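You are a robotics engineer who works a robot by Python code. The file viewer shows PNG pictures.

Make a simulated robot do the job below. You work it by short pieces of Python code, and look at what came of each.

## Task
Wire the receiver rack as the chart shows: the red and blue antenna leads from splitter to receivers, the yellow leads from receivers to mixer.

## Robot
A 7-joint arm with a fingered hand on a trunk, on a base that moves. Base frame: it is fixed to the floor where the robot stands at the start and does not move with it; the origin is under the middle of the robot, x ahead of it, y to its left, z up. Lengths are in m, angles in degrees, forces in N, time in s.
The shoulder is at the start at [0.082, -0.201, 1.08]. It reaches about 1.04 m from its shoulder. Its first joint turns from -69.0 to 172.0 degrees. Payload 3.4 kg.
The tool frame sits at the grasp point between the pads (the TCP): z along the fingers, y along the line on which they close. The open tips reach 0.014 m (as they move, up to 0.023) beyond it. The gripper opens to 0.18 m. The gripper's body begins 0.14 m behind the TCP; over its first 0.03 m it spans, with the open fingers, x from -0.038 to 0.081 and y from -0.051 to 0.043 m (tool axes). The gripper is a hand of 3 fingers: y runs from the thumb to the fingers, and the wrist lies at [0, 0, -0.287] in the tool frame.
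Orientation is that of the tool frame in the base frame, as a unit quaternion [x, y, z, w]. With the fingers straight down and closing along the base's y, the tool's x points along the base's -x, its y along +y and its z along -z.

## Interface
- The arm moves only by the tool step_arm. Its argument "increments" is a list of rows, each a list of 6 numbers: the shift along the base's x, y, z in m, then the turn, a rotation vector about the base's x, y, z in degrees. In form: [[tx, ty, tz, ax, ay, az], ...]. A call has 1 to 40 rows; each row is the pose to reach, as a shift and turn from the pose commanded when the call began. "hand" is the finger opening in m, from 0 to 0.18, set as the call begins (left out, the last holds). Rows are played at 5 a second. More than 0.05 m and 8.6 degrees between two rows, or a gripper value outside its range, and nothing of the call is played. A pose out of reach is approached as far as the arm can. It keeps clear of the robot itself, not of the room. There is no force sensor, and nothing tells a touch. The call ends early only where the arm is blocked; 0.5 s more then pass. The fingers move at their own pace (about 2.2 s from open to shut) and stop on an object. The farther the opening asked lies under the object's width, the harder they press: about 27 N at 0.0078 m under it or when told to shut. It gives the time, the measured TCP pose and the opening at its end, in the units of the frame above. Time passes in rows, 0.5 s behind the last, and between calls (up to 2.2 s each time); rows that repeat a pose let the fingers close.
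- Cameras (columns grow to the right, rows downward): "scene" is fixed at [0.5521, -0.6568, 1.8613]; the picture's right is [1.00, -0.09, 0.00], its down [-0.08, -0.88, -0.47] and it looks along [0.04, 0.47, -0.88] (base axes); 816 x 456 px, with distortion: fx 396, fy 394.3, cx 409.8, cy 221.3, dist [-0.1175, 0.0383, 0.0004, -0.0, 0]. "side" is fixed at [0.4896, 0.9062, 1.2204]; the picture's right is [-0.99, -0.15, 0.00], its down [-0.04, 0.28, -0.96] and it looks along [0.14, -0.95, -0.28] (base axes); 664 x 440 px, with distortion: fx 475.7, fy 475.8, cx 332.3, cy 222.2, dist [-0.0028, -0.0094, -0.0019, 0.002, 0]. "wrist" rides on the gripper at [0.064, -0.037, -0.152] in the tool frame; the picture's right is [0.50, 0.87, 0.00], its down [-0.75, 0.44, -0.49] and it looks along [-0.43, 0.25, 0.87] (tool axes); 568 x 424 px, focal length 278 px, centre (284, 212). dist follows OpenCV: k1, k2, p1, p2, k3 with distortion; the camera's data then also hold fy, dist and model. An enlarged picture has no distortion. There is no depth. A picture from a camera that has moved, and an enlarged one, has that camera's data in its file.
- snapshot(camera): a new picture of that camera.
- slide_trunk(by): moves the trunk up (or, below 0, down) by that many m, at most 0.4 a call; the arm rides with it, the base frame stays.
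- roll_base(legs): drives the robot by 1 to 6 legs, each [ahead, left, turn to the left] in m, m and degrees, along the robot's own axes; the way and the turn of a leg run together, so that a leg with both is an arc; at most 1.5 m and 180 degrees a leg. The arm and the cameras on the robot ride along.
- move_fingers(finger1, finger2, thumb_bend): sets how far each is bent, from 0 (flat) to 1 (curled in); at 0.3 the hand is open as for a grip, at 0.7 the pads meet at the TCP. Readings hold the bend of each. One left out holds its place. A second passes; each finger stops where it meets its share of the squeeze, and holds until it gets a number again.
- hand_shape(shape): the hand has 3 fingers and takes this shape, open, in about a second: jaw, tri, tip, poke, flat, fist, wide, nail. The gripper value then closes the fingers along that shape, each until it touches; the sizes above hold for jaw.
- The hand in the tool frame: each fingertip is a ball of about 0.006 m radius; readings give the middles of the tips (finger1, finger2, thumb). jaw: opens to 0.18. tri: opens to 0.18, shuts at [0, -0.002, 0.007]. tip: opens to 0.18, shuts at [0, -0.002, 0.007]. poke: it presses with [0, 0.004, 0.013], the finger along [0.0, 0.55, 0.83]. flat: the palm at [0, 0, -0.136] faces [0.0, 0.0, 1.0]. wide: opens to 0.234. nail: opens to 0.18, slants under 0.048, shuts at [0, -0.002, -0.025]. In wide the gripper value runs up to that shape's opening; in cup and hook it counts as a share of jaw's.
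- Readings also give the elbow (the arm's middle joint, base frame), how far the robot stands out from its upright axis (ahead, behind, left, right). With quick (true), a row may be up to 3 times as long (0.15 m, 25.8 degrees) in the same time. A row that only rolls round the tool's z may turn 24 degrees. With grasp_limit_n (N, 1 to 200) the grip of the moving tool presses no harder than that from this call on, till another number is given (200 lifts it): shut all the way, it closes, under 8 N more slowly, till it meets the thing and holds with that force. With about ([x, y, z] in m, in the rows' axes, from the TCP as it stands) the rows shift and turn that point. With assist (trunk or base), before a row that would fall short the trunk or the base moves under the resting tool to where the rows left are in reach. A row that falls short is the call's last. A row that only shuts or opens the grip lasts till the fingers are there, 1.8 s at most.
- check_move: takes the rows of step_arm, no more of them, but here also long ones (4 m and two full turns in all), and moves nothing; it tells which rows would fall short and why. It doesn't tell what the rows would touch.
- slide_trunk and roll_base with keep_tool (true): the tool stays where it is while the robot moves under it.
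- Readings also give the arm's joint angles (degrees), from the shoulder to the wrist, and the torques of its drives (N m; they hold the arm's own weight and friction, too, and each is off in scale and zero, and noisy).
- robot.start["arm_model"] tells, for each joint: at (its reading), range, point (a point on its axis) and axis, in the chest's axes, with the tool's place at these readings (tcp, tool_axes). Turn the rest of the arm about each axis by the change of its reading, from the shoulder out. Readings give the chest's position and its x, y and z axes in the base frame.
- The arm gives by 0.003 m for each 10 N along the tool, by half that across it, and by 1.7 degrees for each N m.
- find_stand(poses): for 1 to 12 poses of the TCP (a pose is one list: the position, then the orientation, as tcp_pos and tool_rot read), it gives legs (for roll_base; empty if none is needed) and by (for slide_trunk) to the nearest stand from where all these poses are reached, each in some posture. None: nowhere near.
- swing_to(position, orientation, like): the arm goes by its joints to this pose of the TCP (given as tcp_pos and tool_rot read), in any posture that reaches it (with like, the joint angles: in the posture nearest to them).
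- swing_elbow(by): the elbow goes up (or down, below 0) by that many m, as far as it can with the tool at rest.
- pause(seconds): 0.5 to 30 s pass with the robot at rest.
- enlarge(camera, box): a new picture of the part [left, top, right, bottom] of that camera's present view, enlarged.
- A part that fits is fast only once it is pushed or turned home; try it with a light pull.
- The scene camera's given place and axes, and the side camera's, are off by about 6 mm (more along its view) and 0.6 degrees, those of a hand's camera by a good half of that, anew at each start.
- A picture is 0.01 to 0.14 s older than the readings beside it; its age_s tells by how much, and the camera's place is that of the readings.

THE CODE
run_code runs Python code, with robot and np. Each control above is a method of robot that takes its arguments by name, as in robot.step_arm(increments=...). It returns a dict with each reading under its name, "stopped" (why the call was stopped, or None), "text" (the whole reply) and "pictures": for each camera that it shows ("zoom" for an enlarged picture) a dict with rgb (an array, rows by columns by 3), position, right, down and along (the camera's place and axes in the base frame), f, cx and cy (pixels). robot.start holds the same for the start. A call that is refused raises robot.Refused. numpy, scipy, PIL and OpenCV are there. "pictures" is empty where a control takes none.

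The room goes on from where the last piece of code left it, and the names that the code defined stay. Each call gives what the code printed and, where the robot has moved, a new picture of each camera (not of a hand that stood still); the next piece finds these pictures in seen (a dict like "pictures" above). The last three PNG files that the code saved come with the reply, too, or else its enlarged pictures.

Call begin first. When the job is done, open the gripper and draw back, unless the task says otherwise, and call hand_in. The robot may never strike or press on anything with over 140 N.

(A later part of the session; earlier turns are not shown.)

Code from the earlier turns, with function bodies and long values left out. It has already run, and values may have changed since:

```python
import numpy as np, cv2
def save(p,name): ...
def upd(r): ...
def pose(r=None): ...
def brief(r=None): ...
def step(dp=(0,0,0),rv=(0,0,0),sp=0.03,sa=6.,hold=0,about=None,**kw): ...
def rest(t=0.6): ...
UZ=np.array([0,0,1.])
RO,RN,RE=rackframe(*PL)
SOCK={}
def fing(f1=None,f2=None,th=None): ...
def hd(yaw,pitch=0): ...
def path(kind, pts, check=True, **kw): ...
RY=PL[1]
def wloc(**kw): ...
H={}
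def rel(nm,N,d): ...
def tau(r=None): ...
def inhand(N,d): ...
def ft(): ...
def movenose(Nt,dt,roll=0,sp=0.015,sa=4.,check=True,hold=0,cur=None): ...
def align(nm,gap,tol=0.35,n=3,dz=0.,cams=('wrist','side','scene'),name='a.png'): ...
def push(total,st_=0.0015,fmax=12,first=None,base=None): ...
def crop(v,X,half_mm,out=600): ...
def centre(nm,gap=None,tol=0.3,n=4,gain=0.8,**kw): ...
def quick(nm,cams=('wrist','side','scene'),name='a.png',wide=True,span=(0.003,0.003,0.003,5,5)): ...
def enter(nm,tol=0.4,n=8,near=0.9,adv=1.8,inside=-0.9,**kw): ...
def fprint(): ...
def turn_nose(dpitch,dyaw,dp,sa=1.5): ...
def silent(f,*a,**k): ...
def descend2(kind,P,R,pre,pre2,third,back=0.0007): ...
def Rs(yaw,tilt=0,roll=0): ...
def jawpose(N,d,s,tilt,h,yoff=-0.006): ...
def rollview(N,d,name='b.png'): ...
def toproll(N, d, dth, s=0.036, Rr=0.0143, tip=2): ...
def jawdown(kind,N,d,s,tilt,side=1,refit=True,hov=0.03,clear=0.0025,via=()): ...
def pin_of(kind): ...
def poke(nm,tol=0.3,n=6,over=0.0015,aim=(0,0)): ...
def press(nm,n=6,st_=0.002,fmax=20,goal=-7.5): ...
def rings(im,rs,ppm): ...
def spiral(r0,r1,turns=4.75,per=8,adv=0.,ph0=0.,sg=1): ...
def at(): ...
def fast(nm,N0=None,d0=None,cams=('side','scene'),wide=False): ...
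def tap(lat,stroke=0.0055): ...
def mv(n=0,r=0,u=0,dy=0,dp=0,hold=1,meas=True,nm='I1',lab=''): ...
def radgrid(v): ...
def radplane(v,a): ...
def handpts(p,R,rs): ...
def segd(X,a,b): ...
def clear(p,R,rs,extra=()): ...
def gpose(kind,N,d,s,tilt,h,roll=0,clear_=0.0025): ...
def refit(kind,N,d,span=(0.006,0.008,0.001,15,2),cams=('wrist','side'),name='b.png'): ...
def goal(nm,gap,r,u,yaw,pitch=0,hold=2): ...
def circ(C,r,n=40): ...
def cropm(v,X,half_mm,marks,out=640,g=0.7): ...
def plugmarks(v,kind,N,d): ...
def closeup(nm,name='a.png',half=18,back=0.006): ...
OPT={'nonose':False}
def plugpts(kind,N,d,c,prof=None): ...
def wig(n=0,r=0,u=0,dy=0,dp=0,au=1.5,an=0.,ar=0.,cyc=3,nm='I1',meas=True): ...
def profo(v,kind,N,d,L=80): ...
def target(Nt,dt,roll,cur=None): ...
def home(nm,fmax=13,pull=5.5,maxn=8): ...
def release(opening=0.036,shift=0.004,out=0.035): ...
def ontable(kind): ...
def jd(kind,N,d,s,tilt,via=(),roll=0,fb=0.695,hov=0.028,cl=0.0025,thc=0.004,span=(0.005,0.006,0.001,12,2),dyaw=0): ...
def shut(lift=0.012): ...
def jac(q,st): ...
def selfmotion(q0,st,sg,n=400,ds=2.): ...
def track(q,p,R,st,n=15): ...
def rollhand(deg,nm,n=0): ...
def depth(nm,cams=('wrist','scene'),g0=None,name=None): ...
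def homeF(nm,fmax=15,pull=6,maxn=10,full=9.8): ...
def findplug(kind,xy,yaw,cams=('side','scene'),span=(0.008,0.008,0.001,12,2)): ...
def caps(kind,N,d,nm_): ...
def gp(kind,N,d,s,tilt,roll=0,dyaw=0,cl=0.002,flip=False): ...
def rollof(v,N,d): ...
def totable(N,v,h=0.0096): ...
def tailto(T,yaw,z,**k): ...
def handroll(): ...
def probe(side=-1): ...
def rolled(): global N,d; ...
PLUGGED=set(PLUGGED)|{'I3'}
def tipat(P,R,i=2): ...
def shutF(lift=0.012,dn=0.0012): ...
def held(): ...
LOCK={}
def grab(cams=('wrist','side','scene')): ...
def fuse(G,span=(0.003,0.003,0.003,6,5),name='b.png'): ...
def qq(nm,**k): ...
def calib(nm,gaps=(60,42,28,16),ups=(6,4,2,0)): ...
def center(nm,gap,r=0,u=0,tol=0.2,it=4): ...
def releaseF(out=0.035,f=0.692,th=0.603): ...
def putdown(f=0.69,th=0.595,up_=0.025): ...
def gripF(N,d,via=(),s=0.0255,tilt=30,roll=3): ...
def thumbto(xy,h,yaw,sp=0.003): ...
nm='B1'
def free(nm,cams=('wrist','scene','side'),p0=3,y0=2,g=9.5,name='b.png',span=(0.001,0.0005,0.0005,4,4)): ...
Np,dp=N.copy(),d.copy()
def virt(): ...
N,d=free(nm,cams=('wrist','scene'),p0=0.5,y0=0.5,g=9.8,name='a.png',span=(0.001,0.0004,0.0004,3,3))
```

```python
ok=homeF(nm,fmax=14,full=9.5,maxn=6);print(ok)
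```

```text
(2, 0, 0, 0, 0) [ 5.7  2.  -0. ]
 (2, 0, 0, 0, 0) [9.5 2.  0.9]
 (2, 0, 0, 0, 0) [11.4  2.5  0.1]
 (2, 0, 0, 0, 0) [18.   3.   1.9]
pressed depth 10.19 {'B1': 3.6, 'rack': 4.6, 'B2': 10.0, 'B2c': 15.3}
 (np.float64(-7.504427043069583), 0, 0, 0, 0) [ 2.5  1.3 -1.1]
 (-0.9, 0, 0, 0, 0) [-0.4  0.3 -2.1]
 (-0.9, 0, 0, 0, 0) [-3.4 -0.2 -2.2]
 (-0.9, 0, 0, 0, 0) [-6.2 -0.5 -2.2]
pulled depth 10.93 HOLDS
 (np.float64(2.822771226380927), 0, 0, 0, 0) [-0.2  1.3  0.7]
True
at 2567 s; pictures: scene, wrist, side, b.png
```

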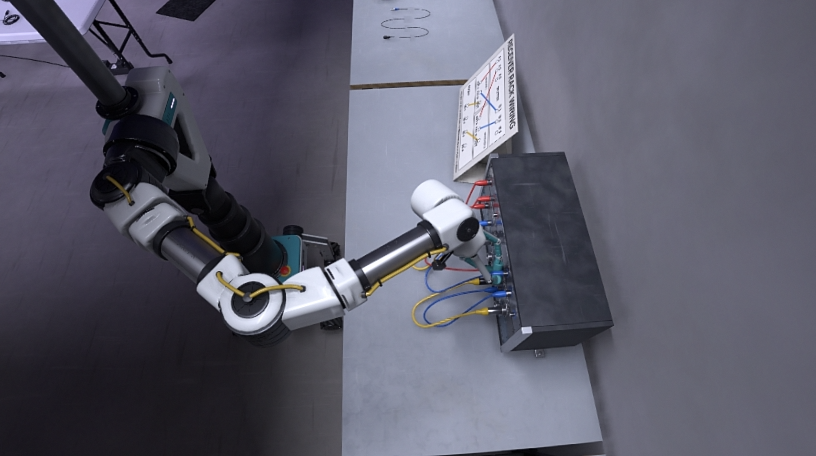

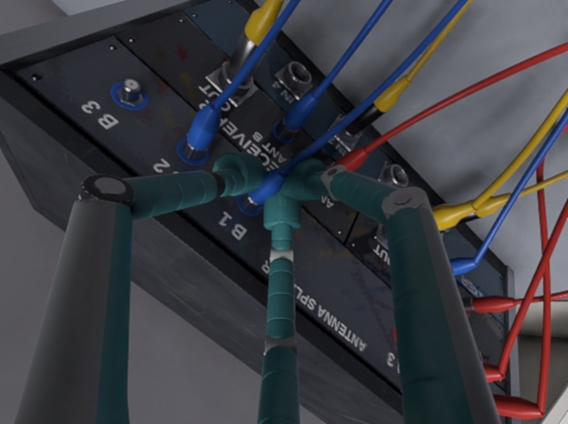

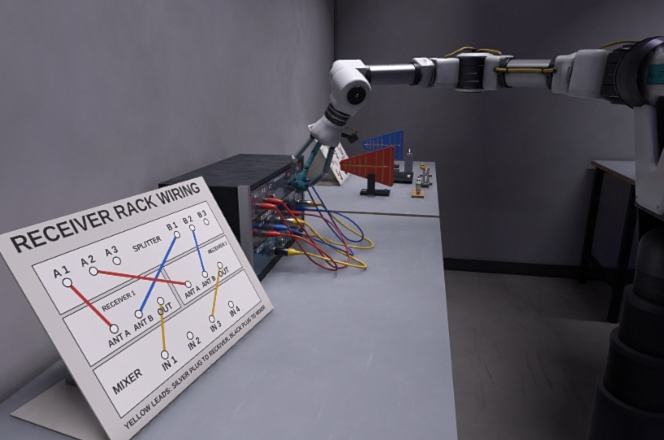

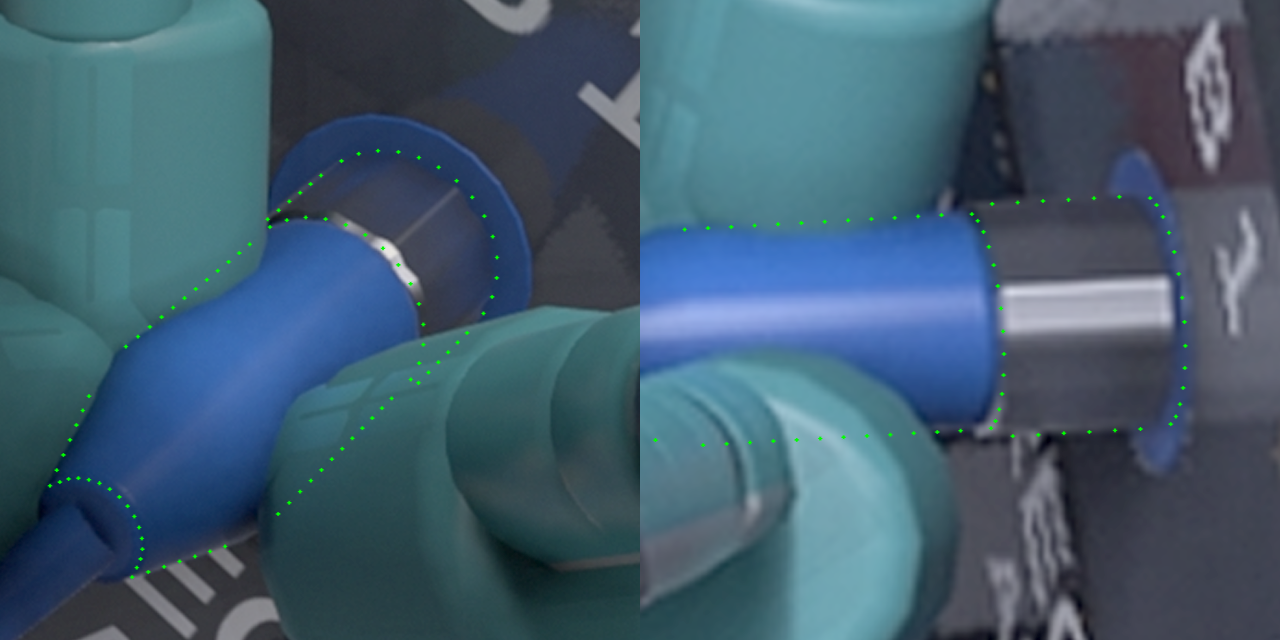

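```python
mv(n=0.2,r=0.3,nm=nm,meas=False)
releaseF(th=0.608);PLUGGED.add('B1')
step(-RN*0.02+UZ*0.025,sp=0.008);fprint();rest()
N,d=free(nm,cams=('wrist','scene','side'),p0=0.5,y0=0.5,g=10,span=(0.001,0.0004,0.0004,3,3))
```

```text
(0.2, 0.3, 0, 0, 0) [-0.2  1.5  1.1]
  t 2569.1 [0.69, 0.69, 0.6] [[7.1, 5.1, 6.7], [-6.9, 4.0, 8.4], [-0.9, -28.5, 6.8]] pair 34.5 h [177.3 182.7 189.3]
   F(back,right,up) [-0.6 -0.7 -1.2] [[0.0071, 0.0051, 0.0067], [-0.0009, -0.0285, 0.0068]]
   F(back,right,up) [-0.5 -0.1 -0.2] [[0.0074, 0.0045, 0.0071], [-0.0009, -0.0285, 0.0068]]
   F(back,right,up) [-0.7 -0.4 -0.9] [[0.0072, 0.005, 0.0069], [0.0004, -0.0294, 0.0077]]
   F(back,right,up) [-0.6  0.1 -0.4] [[0.0072, 0.005, 0.0069], [0.0004, -0.0294, 0.0077]]
fit N [ 0.7997 -0.341   0.9633] yaw,pitch [-2.6  0.1] sd [0.04 0.05 0.08 0.14 0.18] n [53, 51, 53] inl 139
{'right': 0.01, 'up': -0.04, 'gap': -10.18, 'yaw': -0.2, 'pitch': 0.1}
at 2574 s; pictures: scene, wrist, side, b.png
```

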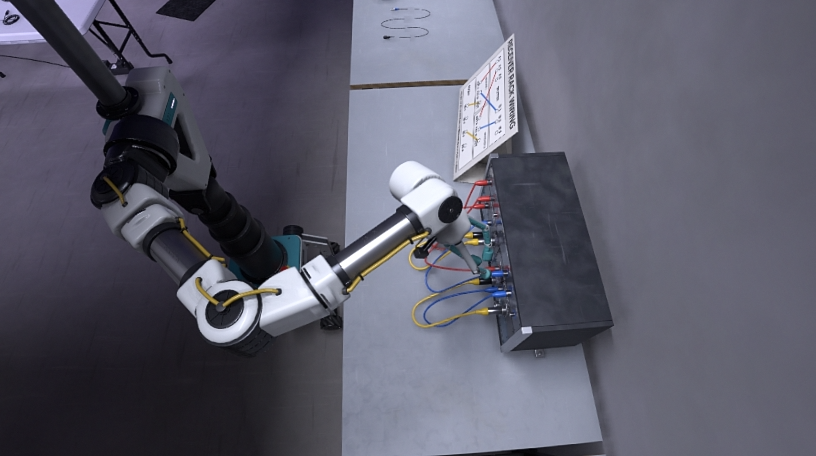

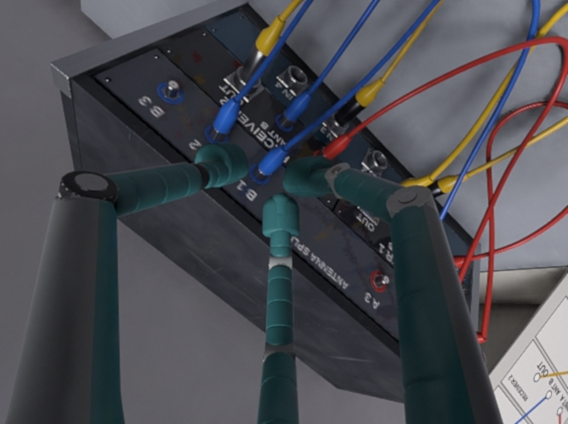

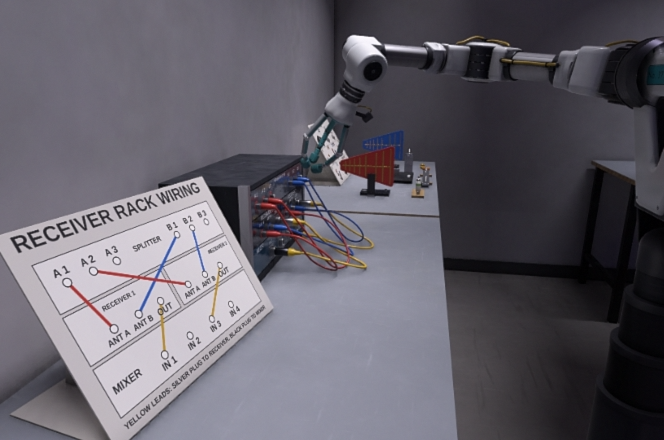

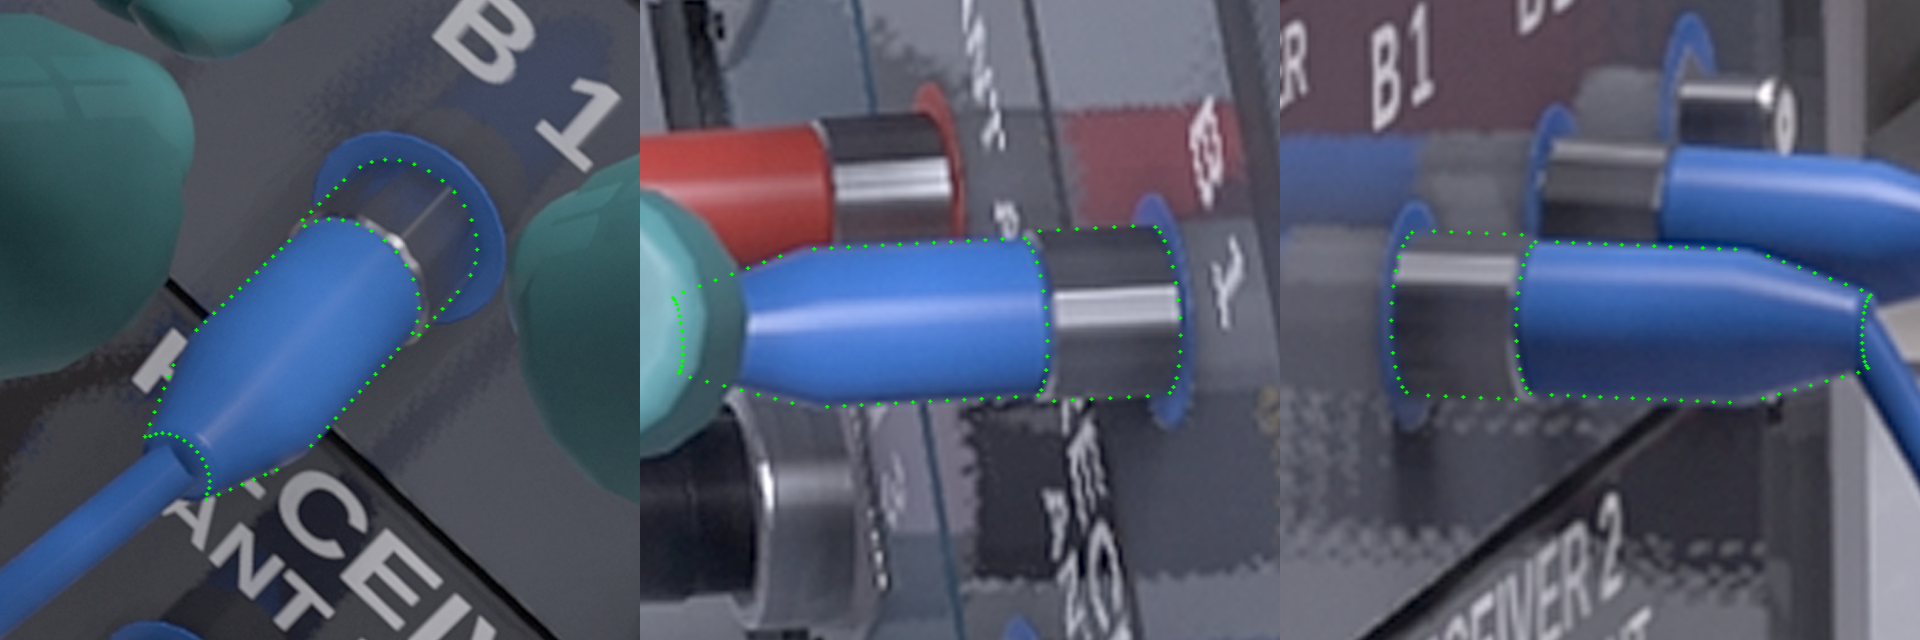

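```python
step([-0.05,0,0.02],sp=0.012)
path('0',[([0.60,-0.45,1.02],Rs(15,22,0)),([0.54,-0.62,1.0],Rs(40,10,0))]);rest();brief()
ims=[]
for n_ in ['A1','A2','B1','B2','R1A','R1B','R2A','R2B']:
    OPT['nonose']=False
    a=depth(n_,cams=('scene',));N,d=H['last'];v=H['vs'][0]
    ims.append(cv2.resize(cropm(v,SOCK[n_]+RN*0.002,14,[]),(400,400)))
    b=depth(n_,cams=('side','scene'));print(n_,a,b)
save(np.vstack([np.hstack(ims[:4]),np.hstack(ims[4:])]),'a.png')
ims=[]
for n_ in ['R1O','R2O','I1','I3']:
    OPT['nonose']=True
    a=depth(n_,cams=('scene',));v=H['vs'][0];N,d=H['last']
    ims.append(cv2.resize(cropm(v,SOCK[n_]-RN*0.02,42,plugmarks(v,'X',N,d)),(450,450)))
    b=depth(n_,cams=('side','scene'));print(n_,a,b)
OPT['nonose']=False
save(np.hstack(ims),'b.png')
```

```text
t 2580.1 tcp [0.5383, -0.6193, 1.0004] q [94.2, 76.6, -87.4, 59.0, -83.9, 88.9, 32.6] bend [0.69, 0.69, 0.6] stopped None
A1 9.92 10.26
A2 9.66 9.96
B1 10.25 10.12
B2 9.77 10.0
R1A 9.91 9.72
R1B 9.85 10.05
R2A 10.7 10.08
R2B 10.32 9.95
R1O 8.46 8.46
R2O 8.46 8.43
I1 8.38 8.5
I3 8.49 8.62
at 2580 s; pictures: scene, wrist, side, a.png, b.png
```

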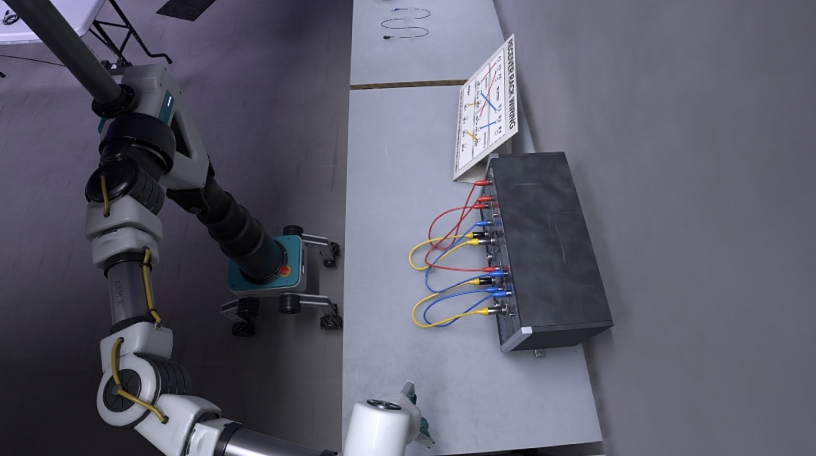

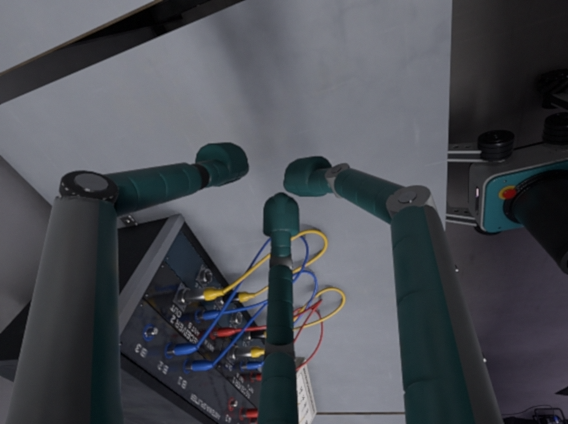

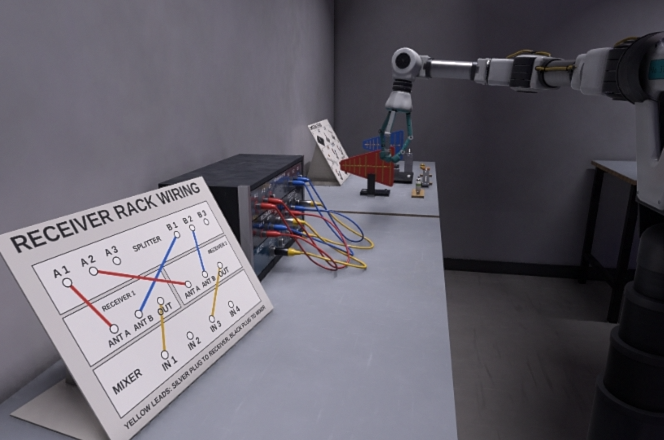

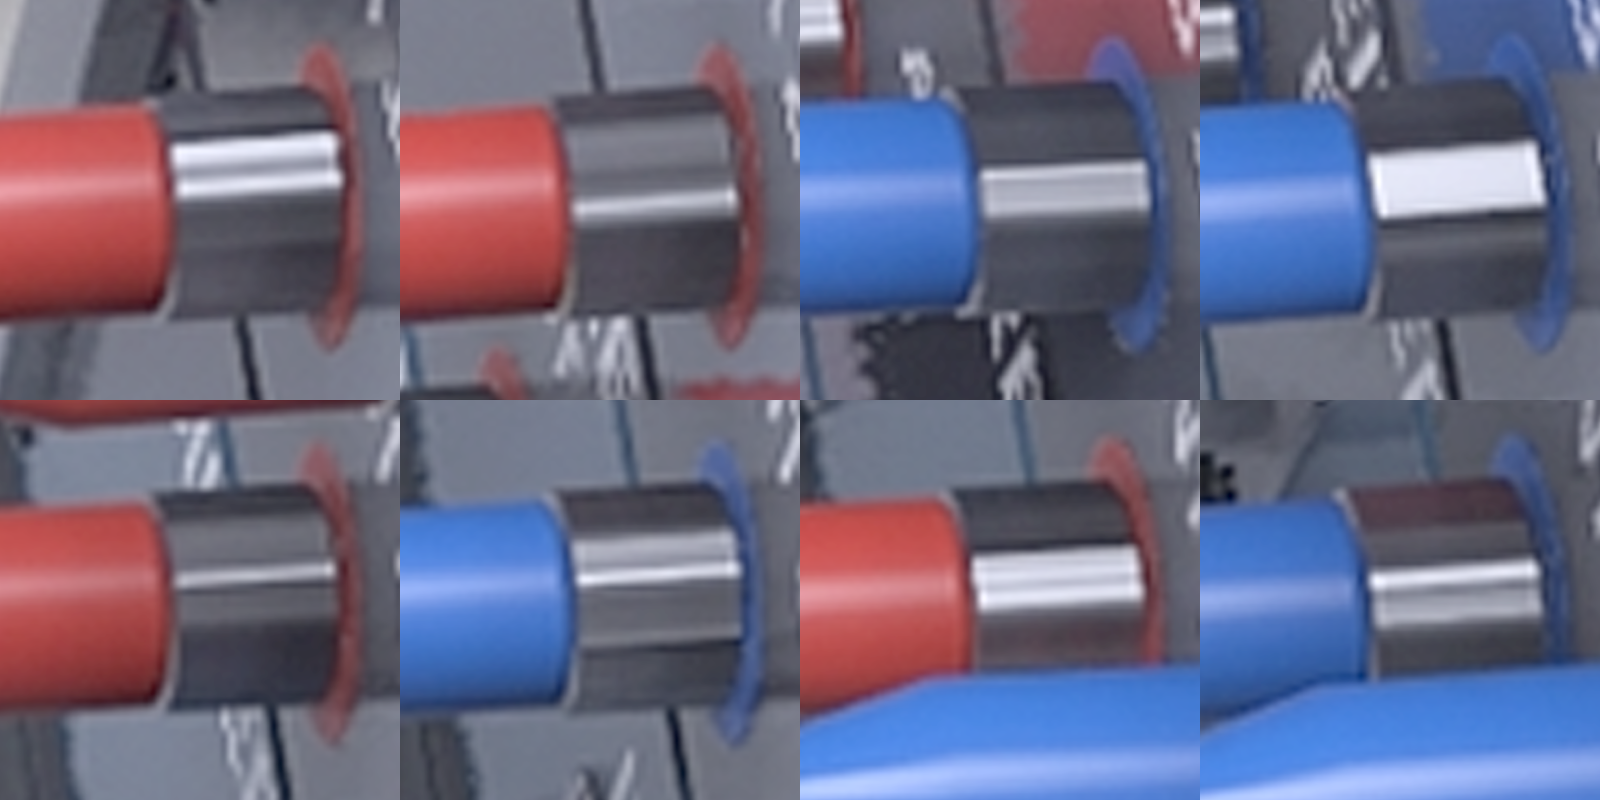

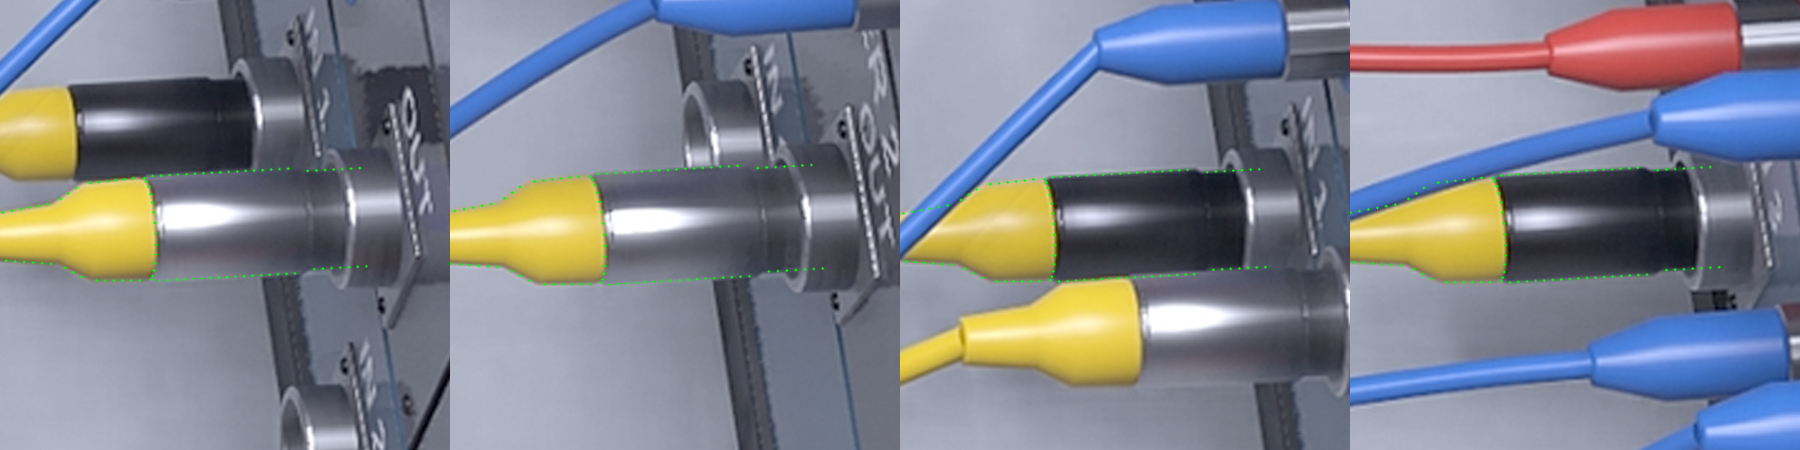

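```python
upd(robot.step_arm(increments=[[-0.01*i,0,0.008*i,0,0,0] for i in range(1,7)]+[[-0.06,0,0.048,0,0,0]]*6,hand=0.12))
upd(robot.pause(seconds=3));brief()
z=robot.enlarge(camera='side',box=[0,170,285,440])['pictures']['zoom']['rgb'];save(z,'c.png')
z=robot.enlarge(camera='scene',box=[390,165,550,345])['pictures']['zoom']['rgb'];save(cv2.resize(z,None,fx=2,fy=2),'a.png')
z=robot.enlarge(camera='side',box=[235,160,400,285])['pictures']['zoom']['rgb'];save(cv2.resize(z,None,fx=2,fy=2),'b.png')
```

```text
t 2585.6 tcp [0.478, -0.6201, 1.0467] q [98.1, 84.7, -83.8, 69.3, -85.9, 96.0, 35.4] bend [0.44, 0.43, 0.43] stopped None
at 2586 s; pictures: scene, wrist, side, c.png, a.png, b.png
```

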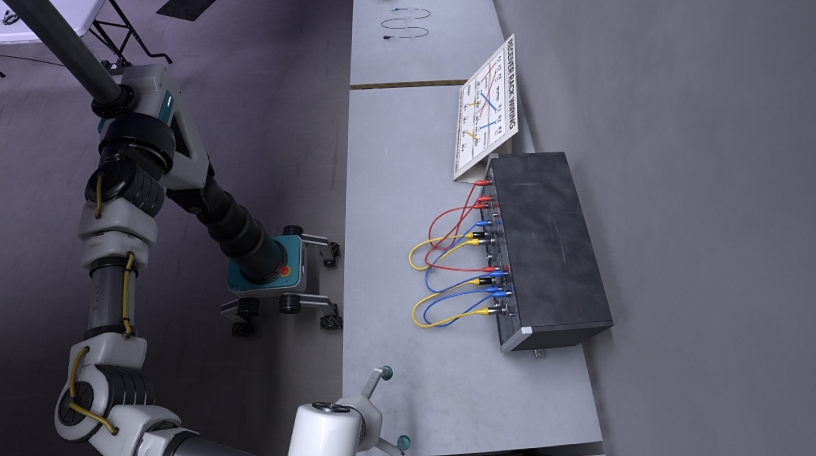

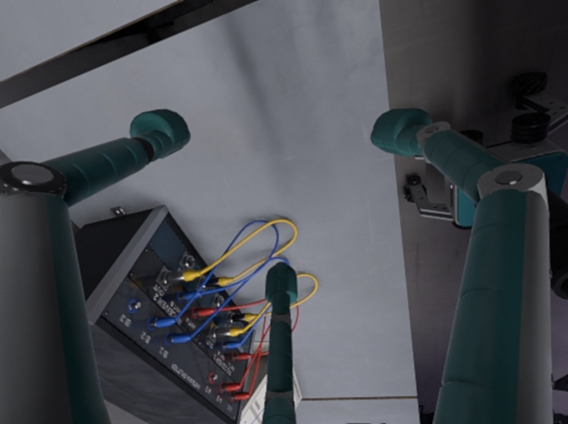

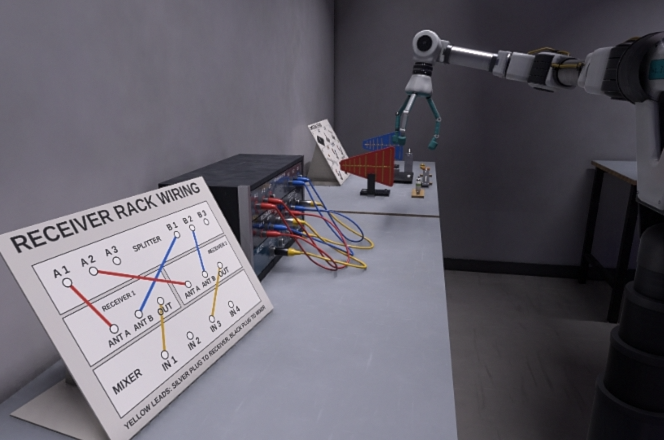

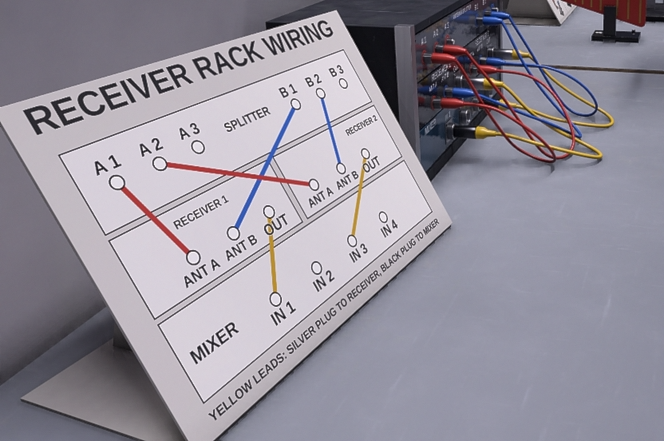

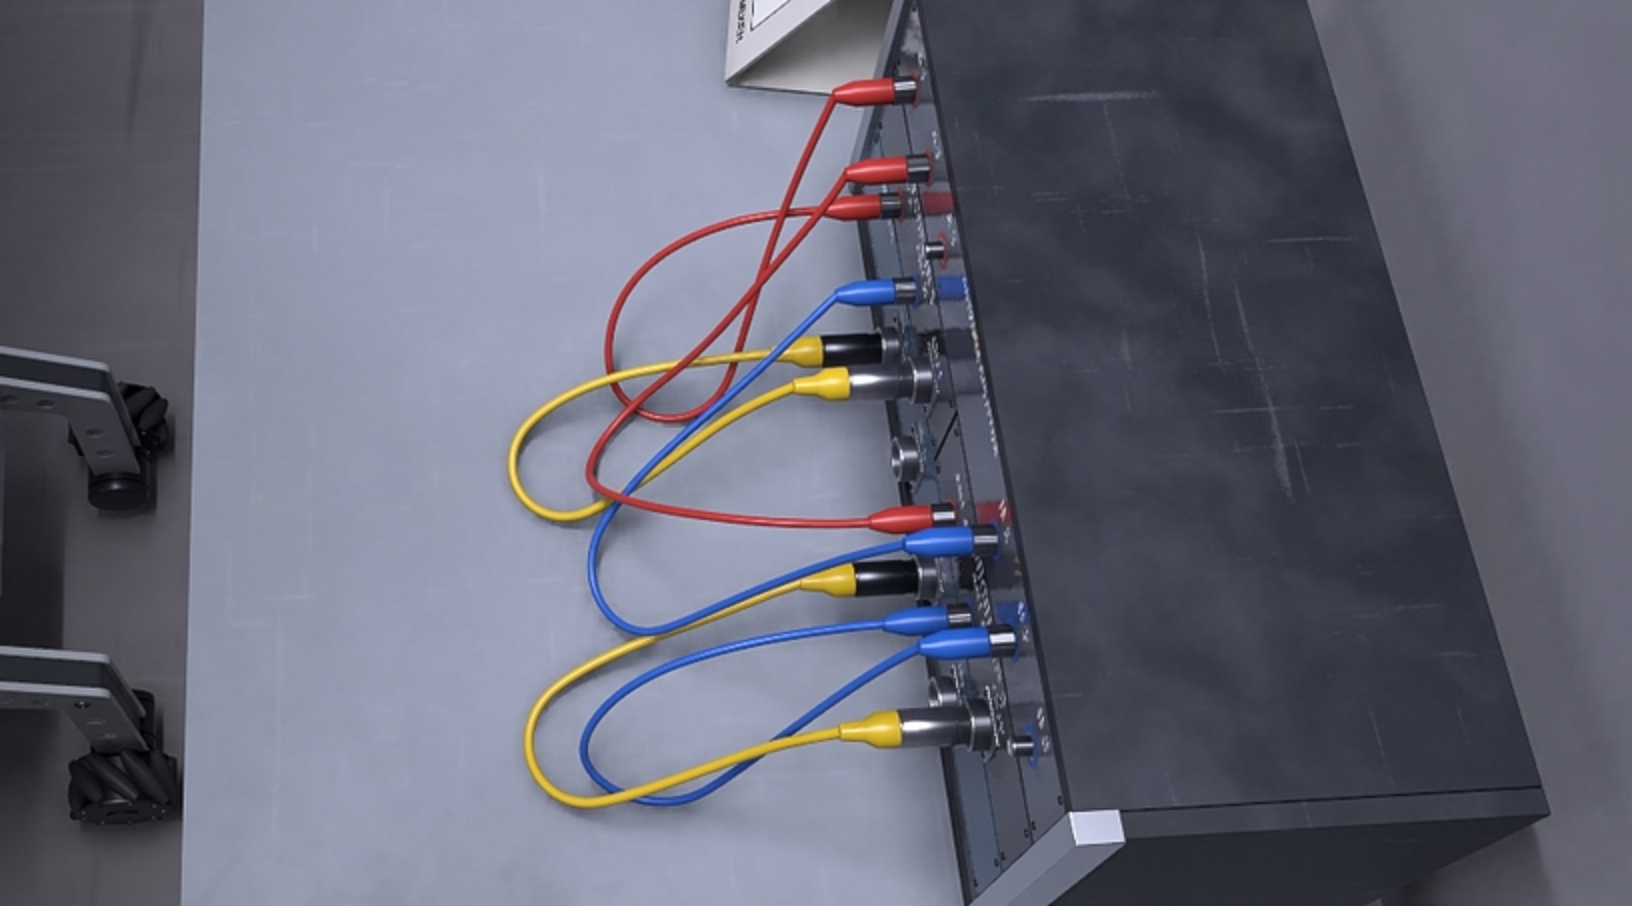

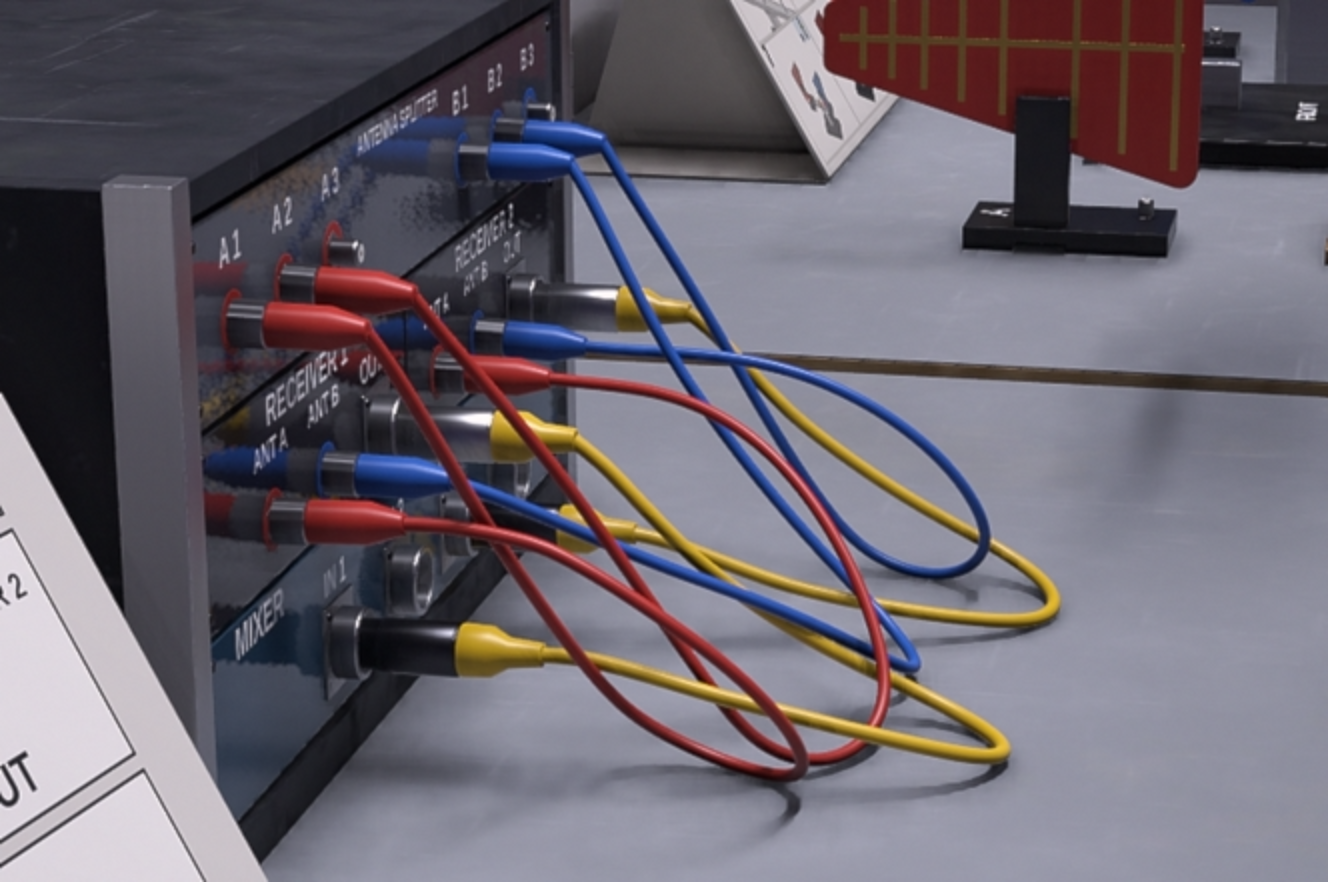

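Request:
hand_in()

```text
Handed in.
```

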